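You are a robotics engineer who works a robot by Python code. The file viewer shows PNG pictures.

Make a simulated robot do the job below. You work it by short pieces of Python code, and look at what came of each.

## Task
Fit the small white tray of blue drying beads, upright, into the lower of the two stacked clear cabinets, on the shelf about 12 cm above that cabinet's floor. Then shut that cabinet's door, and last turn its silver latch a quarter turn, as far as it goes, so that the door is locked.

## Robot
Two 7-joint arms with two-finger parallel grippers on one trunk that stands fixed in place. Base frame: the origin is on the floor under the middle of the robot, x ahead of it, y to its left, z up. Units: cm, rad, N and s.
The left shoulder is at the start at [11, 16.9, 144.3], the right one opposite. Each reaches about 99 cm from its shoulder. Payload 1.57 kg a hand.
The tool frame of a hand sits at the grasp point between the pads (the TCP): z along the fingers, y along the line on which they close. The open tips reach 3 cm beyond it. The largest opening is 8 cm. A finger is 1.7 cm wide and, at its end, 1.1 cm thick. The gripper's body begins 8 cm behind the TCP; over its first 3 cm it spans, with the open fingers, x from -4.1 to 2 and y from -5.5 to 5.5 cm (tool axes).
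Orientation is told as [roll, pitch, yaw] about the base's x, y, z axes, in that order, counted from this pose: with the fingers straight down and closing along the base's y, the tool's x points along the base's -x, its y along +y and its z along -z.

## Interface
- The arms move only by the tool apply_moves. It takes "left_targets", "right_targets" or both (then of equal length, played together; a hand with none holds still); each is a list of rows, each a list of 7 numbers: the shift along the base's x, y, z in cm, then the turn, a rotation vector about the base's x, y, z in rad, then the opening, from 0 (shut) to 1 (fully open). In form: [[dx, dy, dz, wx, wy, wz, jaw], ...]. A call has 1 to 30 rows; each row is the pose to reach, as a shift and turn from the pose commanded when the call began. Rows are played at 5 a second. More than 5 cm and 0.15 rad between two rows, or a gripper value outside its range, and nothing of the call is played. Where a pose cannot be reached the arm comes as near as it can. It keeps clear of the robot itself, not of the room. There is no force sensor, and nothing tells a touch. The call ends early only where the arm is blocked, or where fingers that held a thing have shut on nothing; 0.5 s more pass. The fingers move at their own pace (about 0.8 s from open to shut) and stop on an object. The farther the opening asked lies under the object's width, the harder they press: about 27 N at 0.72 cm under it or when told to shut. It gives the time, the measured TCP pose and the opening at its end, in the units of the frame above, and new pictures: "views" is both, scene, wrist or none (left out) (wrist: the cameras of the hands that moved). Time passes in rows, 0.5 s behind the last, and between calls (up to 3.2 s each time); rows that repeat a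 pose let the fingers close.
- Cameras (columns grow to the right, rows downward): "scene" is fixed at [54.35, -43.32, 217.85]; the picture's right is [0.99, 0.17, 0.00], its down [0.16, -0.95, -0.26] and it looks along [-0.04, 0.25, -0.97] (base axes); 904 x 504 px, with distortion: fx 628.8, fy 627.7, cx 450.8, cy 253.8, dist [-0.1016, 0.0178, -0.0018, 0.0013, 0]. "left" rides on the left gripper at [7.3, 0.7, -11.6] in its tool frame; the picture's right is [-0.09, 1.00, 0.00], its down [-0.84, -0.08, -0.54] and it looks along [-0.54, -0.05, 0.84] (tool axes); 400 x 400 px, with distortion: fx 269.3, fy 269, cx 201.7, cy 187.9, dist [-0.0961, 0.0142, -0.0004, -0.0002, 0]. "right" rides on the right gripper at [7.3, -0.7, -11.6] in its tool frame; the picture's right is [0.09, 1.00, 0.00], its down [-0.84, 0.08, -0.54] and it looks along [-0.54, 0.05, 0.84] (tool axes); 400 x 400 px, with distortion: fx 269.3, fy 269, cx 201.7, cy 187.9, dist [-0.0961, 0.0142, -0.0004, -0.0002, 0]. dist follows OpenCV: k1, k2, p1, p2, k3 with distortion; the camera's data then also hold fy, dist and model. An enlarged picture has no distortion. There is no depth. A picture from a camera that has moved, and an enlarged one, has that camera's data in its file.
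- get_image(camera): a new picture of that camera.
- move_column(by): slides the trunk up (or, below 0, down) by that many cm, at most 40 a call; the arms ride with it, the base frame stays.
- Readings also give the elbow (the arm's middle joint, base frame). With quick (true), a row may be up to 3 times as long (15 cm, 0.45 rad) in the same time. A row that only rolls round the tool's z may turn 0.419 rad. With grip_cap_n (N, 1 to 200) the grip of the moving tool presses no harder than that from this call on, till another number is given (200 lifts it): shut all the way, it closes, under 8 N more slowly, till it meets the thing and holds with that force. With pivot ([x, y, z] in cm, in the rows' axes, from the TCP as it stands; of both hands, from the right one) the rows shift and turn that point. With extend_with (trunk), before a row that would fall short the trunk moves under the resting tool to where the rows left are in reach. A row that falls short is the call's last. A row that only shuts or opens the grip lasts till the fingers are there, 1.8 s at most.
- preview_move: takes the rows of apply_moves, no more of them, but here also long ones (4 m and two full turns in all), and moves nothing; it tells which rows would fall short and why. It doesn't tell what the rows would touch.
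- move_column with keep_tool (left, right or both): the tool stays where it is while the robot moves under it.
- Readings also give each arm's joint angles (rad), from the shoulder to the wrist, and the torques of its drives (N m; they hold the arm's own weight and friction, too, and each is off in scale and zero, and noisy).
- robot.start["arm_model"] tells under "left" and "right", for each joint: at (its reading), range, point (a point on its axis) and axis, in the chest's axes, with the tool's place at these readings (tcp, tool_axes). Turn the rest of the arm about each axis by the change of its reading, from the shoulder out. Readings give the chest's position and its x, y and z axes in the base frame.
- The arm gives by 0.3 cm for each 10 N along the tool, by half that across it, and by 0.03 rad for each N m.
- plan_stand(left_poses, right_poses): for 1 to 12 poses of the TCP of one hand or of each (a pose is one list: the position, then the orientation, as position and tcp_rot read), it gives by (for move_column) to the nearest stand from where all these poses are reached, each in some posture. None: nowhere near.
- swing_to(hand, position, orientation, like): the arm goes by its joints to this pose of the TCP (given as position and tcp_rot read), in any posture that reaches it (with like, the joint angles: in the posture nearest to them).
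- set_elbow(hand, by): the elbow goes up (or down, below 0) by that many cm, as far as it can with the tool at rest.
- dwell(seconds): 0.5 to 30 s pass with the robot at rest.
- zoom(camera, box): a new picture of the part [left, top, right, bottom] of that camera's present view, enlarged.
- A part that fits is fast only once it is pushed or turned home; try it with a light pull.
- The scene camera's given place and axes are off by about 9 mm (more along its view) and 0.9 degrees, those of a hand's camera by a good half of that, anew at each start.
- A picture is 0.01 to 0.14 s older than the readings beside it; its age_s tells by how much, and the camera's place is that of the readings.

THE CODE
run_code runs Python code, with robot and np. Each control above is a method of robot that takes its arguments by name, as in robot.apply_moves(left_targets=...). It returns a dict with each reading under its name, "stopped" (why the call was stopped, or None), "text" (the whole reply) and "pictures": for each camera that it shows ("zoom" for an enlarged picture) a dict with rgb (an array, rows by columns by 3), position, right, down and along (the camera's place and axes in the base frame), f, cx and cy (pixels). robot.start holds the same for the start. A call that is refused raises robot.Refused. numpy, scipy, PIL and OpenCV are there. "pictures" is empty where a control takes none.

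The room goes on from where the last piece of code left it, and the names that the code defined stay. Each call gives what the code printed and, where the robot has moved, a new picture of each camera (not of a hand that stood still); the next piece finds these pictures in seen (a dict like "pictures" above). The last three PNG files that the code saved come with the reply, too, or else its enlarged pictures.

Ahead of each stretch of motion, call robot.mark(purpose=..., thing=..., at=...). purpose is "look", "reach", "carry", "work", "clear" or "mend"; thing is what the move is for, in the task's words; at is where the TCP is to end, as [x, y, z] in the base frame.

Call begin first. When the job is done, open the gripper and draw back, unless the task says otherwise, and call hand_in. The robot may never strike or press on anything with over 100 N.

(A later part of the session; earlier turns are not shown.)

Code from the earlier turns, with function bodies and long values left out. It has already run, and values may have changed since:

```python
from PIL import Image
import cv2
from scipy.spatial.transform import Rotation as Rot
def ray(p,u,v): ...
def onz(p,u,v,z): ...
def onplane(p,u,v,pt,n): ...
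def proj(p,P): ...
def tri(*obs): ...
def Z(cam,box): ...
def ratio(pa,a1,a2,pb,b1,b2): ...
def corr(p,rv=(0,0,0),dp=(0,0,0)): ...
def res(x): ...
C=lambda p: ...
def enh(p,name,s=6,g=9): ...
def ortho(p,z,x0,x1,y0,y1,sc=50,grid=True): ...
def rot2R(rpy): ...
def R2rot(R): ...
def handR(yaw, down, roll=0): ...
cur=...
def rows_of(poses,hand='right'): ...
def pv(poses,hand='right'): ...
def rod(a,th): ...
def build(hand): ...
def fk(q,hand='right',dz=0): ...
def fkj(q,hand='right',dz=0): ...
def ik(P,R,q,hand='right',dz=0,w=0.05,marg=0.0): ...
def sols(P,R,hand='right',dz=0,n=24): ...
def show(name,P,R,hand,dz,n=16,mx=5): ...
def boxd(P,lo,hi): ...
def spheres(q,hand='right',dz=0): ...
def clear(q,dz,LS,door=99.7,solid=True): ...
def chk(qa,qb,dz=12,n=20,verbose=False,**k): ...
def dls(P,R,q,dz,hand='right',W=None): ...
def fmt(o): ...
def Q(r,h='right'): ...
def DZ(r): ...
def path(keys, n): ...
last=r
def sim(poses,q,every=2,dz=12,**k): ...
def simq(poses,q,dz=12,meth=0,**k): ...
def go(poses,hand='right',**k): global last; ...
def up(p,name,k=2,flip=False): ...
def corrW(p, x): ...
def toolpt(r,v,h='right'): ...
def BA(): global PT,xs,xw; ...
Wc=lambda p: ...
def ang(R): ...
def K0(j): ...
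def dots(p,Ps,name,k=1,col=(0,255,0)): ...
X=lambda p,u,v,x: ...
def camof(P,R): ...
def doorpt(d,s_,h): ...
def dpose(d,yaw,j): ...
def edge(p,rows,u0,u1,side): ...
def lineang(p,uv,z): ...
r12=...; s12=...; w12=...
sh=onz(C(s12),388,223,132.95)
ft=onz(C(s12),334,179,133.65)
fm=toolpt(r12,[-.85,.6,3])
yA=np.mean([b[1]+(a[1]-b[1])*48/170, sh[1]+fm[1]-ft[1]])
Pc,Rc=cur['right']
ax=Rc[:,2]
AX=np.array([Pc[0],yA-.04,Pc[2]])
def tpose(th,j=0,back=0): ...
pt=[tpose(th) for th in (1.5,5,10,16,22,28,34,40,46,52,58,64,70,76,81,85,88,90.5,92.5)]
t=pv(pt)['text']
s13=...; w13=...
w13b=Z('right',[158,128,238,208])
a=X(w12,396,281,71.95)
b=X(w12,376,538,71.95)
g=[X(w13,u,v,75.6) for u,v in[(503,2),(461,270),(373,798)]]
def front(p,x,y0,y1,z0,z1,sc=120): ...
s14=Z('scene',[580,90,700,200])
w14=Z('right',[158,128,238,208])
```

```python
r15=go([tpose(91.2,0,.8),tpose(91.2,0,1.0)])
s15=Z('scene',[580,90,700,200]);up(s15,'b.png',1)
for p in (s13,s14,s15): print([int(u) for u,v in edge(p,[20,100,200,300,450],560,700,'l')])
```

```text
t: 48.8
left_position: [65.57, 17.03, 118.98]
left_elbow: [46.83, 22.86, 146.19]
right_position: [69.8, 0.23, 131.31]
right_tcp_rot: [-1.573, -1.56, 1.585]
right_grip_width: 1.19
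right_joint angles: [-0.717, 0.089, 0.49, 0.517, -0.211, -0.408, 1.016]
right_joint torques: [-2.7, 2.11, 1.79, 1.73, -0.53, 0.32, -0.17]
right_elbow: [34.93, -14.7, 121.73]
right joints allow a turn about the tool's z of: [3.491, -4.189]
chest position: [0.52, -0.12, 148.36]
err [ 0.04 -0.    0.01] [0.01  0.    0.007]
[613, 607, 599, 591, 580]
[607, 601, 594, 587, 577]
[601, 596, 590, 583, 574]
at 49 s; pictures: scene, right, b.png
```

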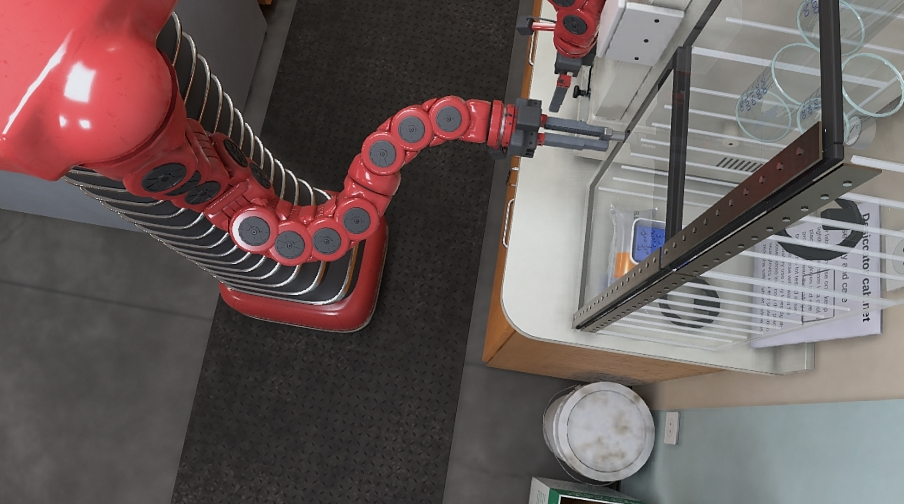

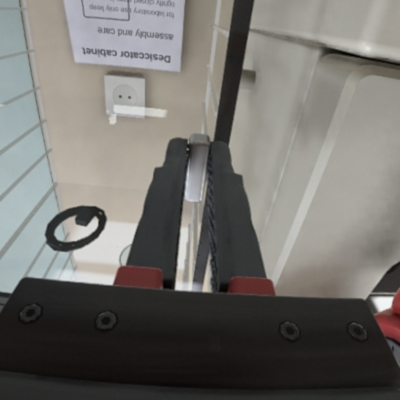

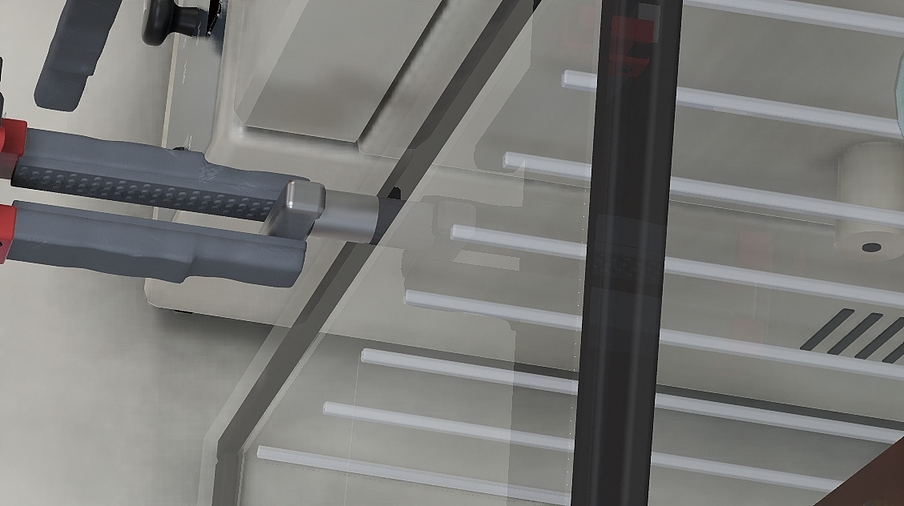

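```python
Pe,Re,_=tpose(91.2,0,.2)
a0=ang(Re)
pz=[tpose(91.2,0,.55),tpose(91.2,0,.2),tpose(91.2,.4,.2)]+path([[0,*Pe,*a0,.4],[.35,Pe[0]-2.8,Pe[1],Pe[2],a0[0],a0[1],a0[2],.6],[1,62.5,-1.5,126.5,6,0,180,1]],10)
t=pv(pz)['text'];print(a0,t,simq(pz,Q(last),solid=False,door=180))
if t.startswith('every'):
    robot.mark(purpose='clear',thing='silver latch',at=[62.5,-1.5,126.5])
    r16=go(pz)
    s16=Z('scene',[580,90,700,200]);up(s16,'b.png',1)
    for p in (s13,s16): print([int(u) for u,v in edge(p,[20,100,200,300,450],560,700,'l')])
    s16b=Z('scene',[560,170,740,340]);up(s16b,'c.png',1)
    w16=Z('right',[130,130,290,290]);Image.fromarray(front(Wc(w16),72.05,-2,3,129.5,135)).save('a.png')
```

```text
[np.float64(0.30000000000000004), np.float64(-5.728178947728648e-17), np.float64(178.79999999999998)] every row is in reach (array([-0.53, -0.  ,  0.47,  0.6 , -0.27, -0.4 ,  1.09]), np.float64(0.0), np.float64(0.06), 'cab:2.6 oven:-0.9')
t: 53.0
left_position: [65.48, 16.89, 119.0]
left_elbow: [46.83, 22.86, 146.19]
right_position: [62.3, -1.46, 126.41]
right_tcp_rot: [-0.665, -1.567, 0.77]
right_grip_width: 8.01
right_joint angles: [-0.534, -0.009, 0.469, 0.602, -0.288, -0.398, 1.096]
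right_joint torques: [-0.1, 7.25, 2.8, 1.43, -1.5, 0.23, 0.05]
right_elbow: [28.77, -20.01, 118.47]
right joints allow a turn about the tool's z of: [4.014, -4.189]
chest position: [0.43, 0.12, 148.31]
err [-0.2   0.04 -0.09] [-0.003  0.003  0.   ]
[613, 607, 599, 591, 580]
[613, 607, 599, 591, 580]
at 53 s; pictures: scene, right, b.png, c.png, a.png
```

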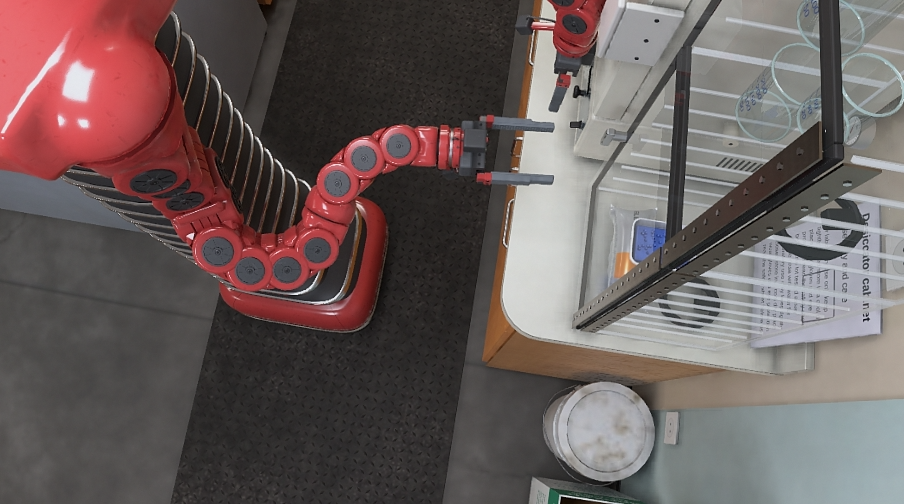

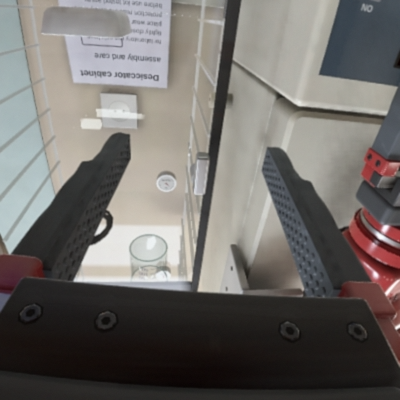

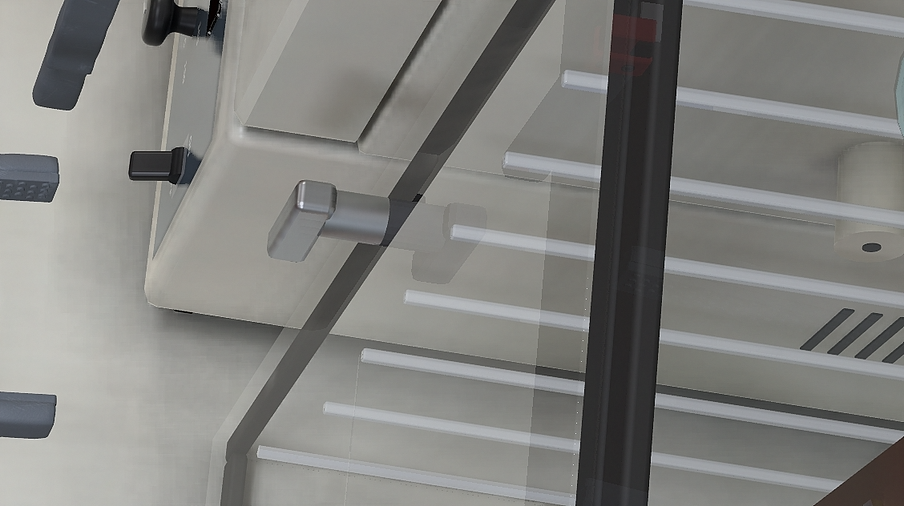

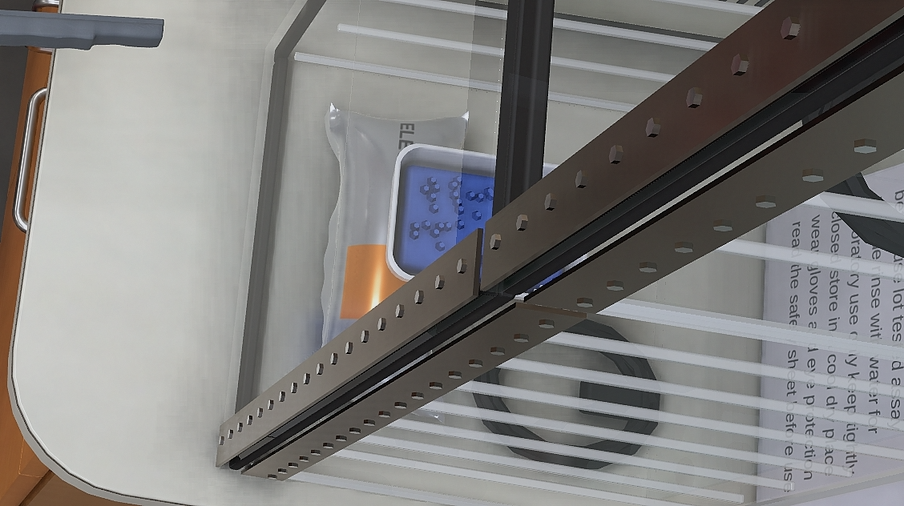

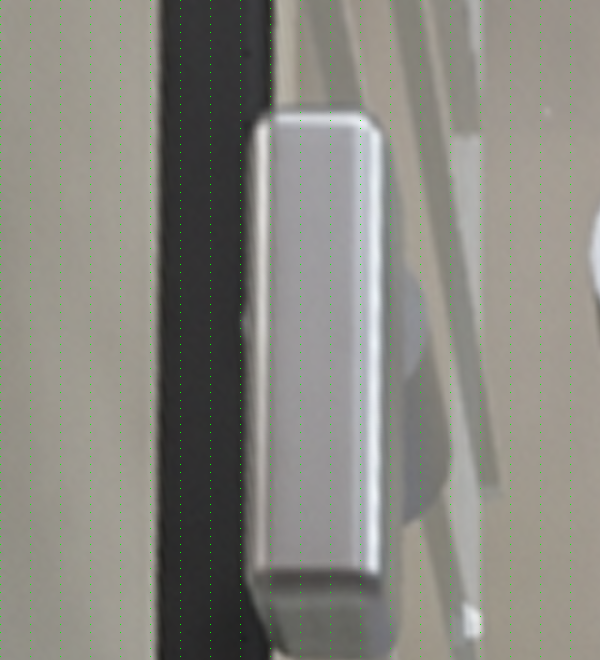

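Request:
hand_in()

```text
Handed in.
```

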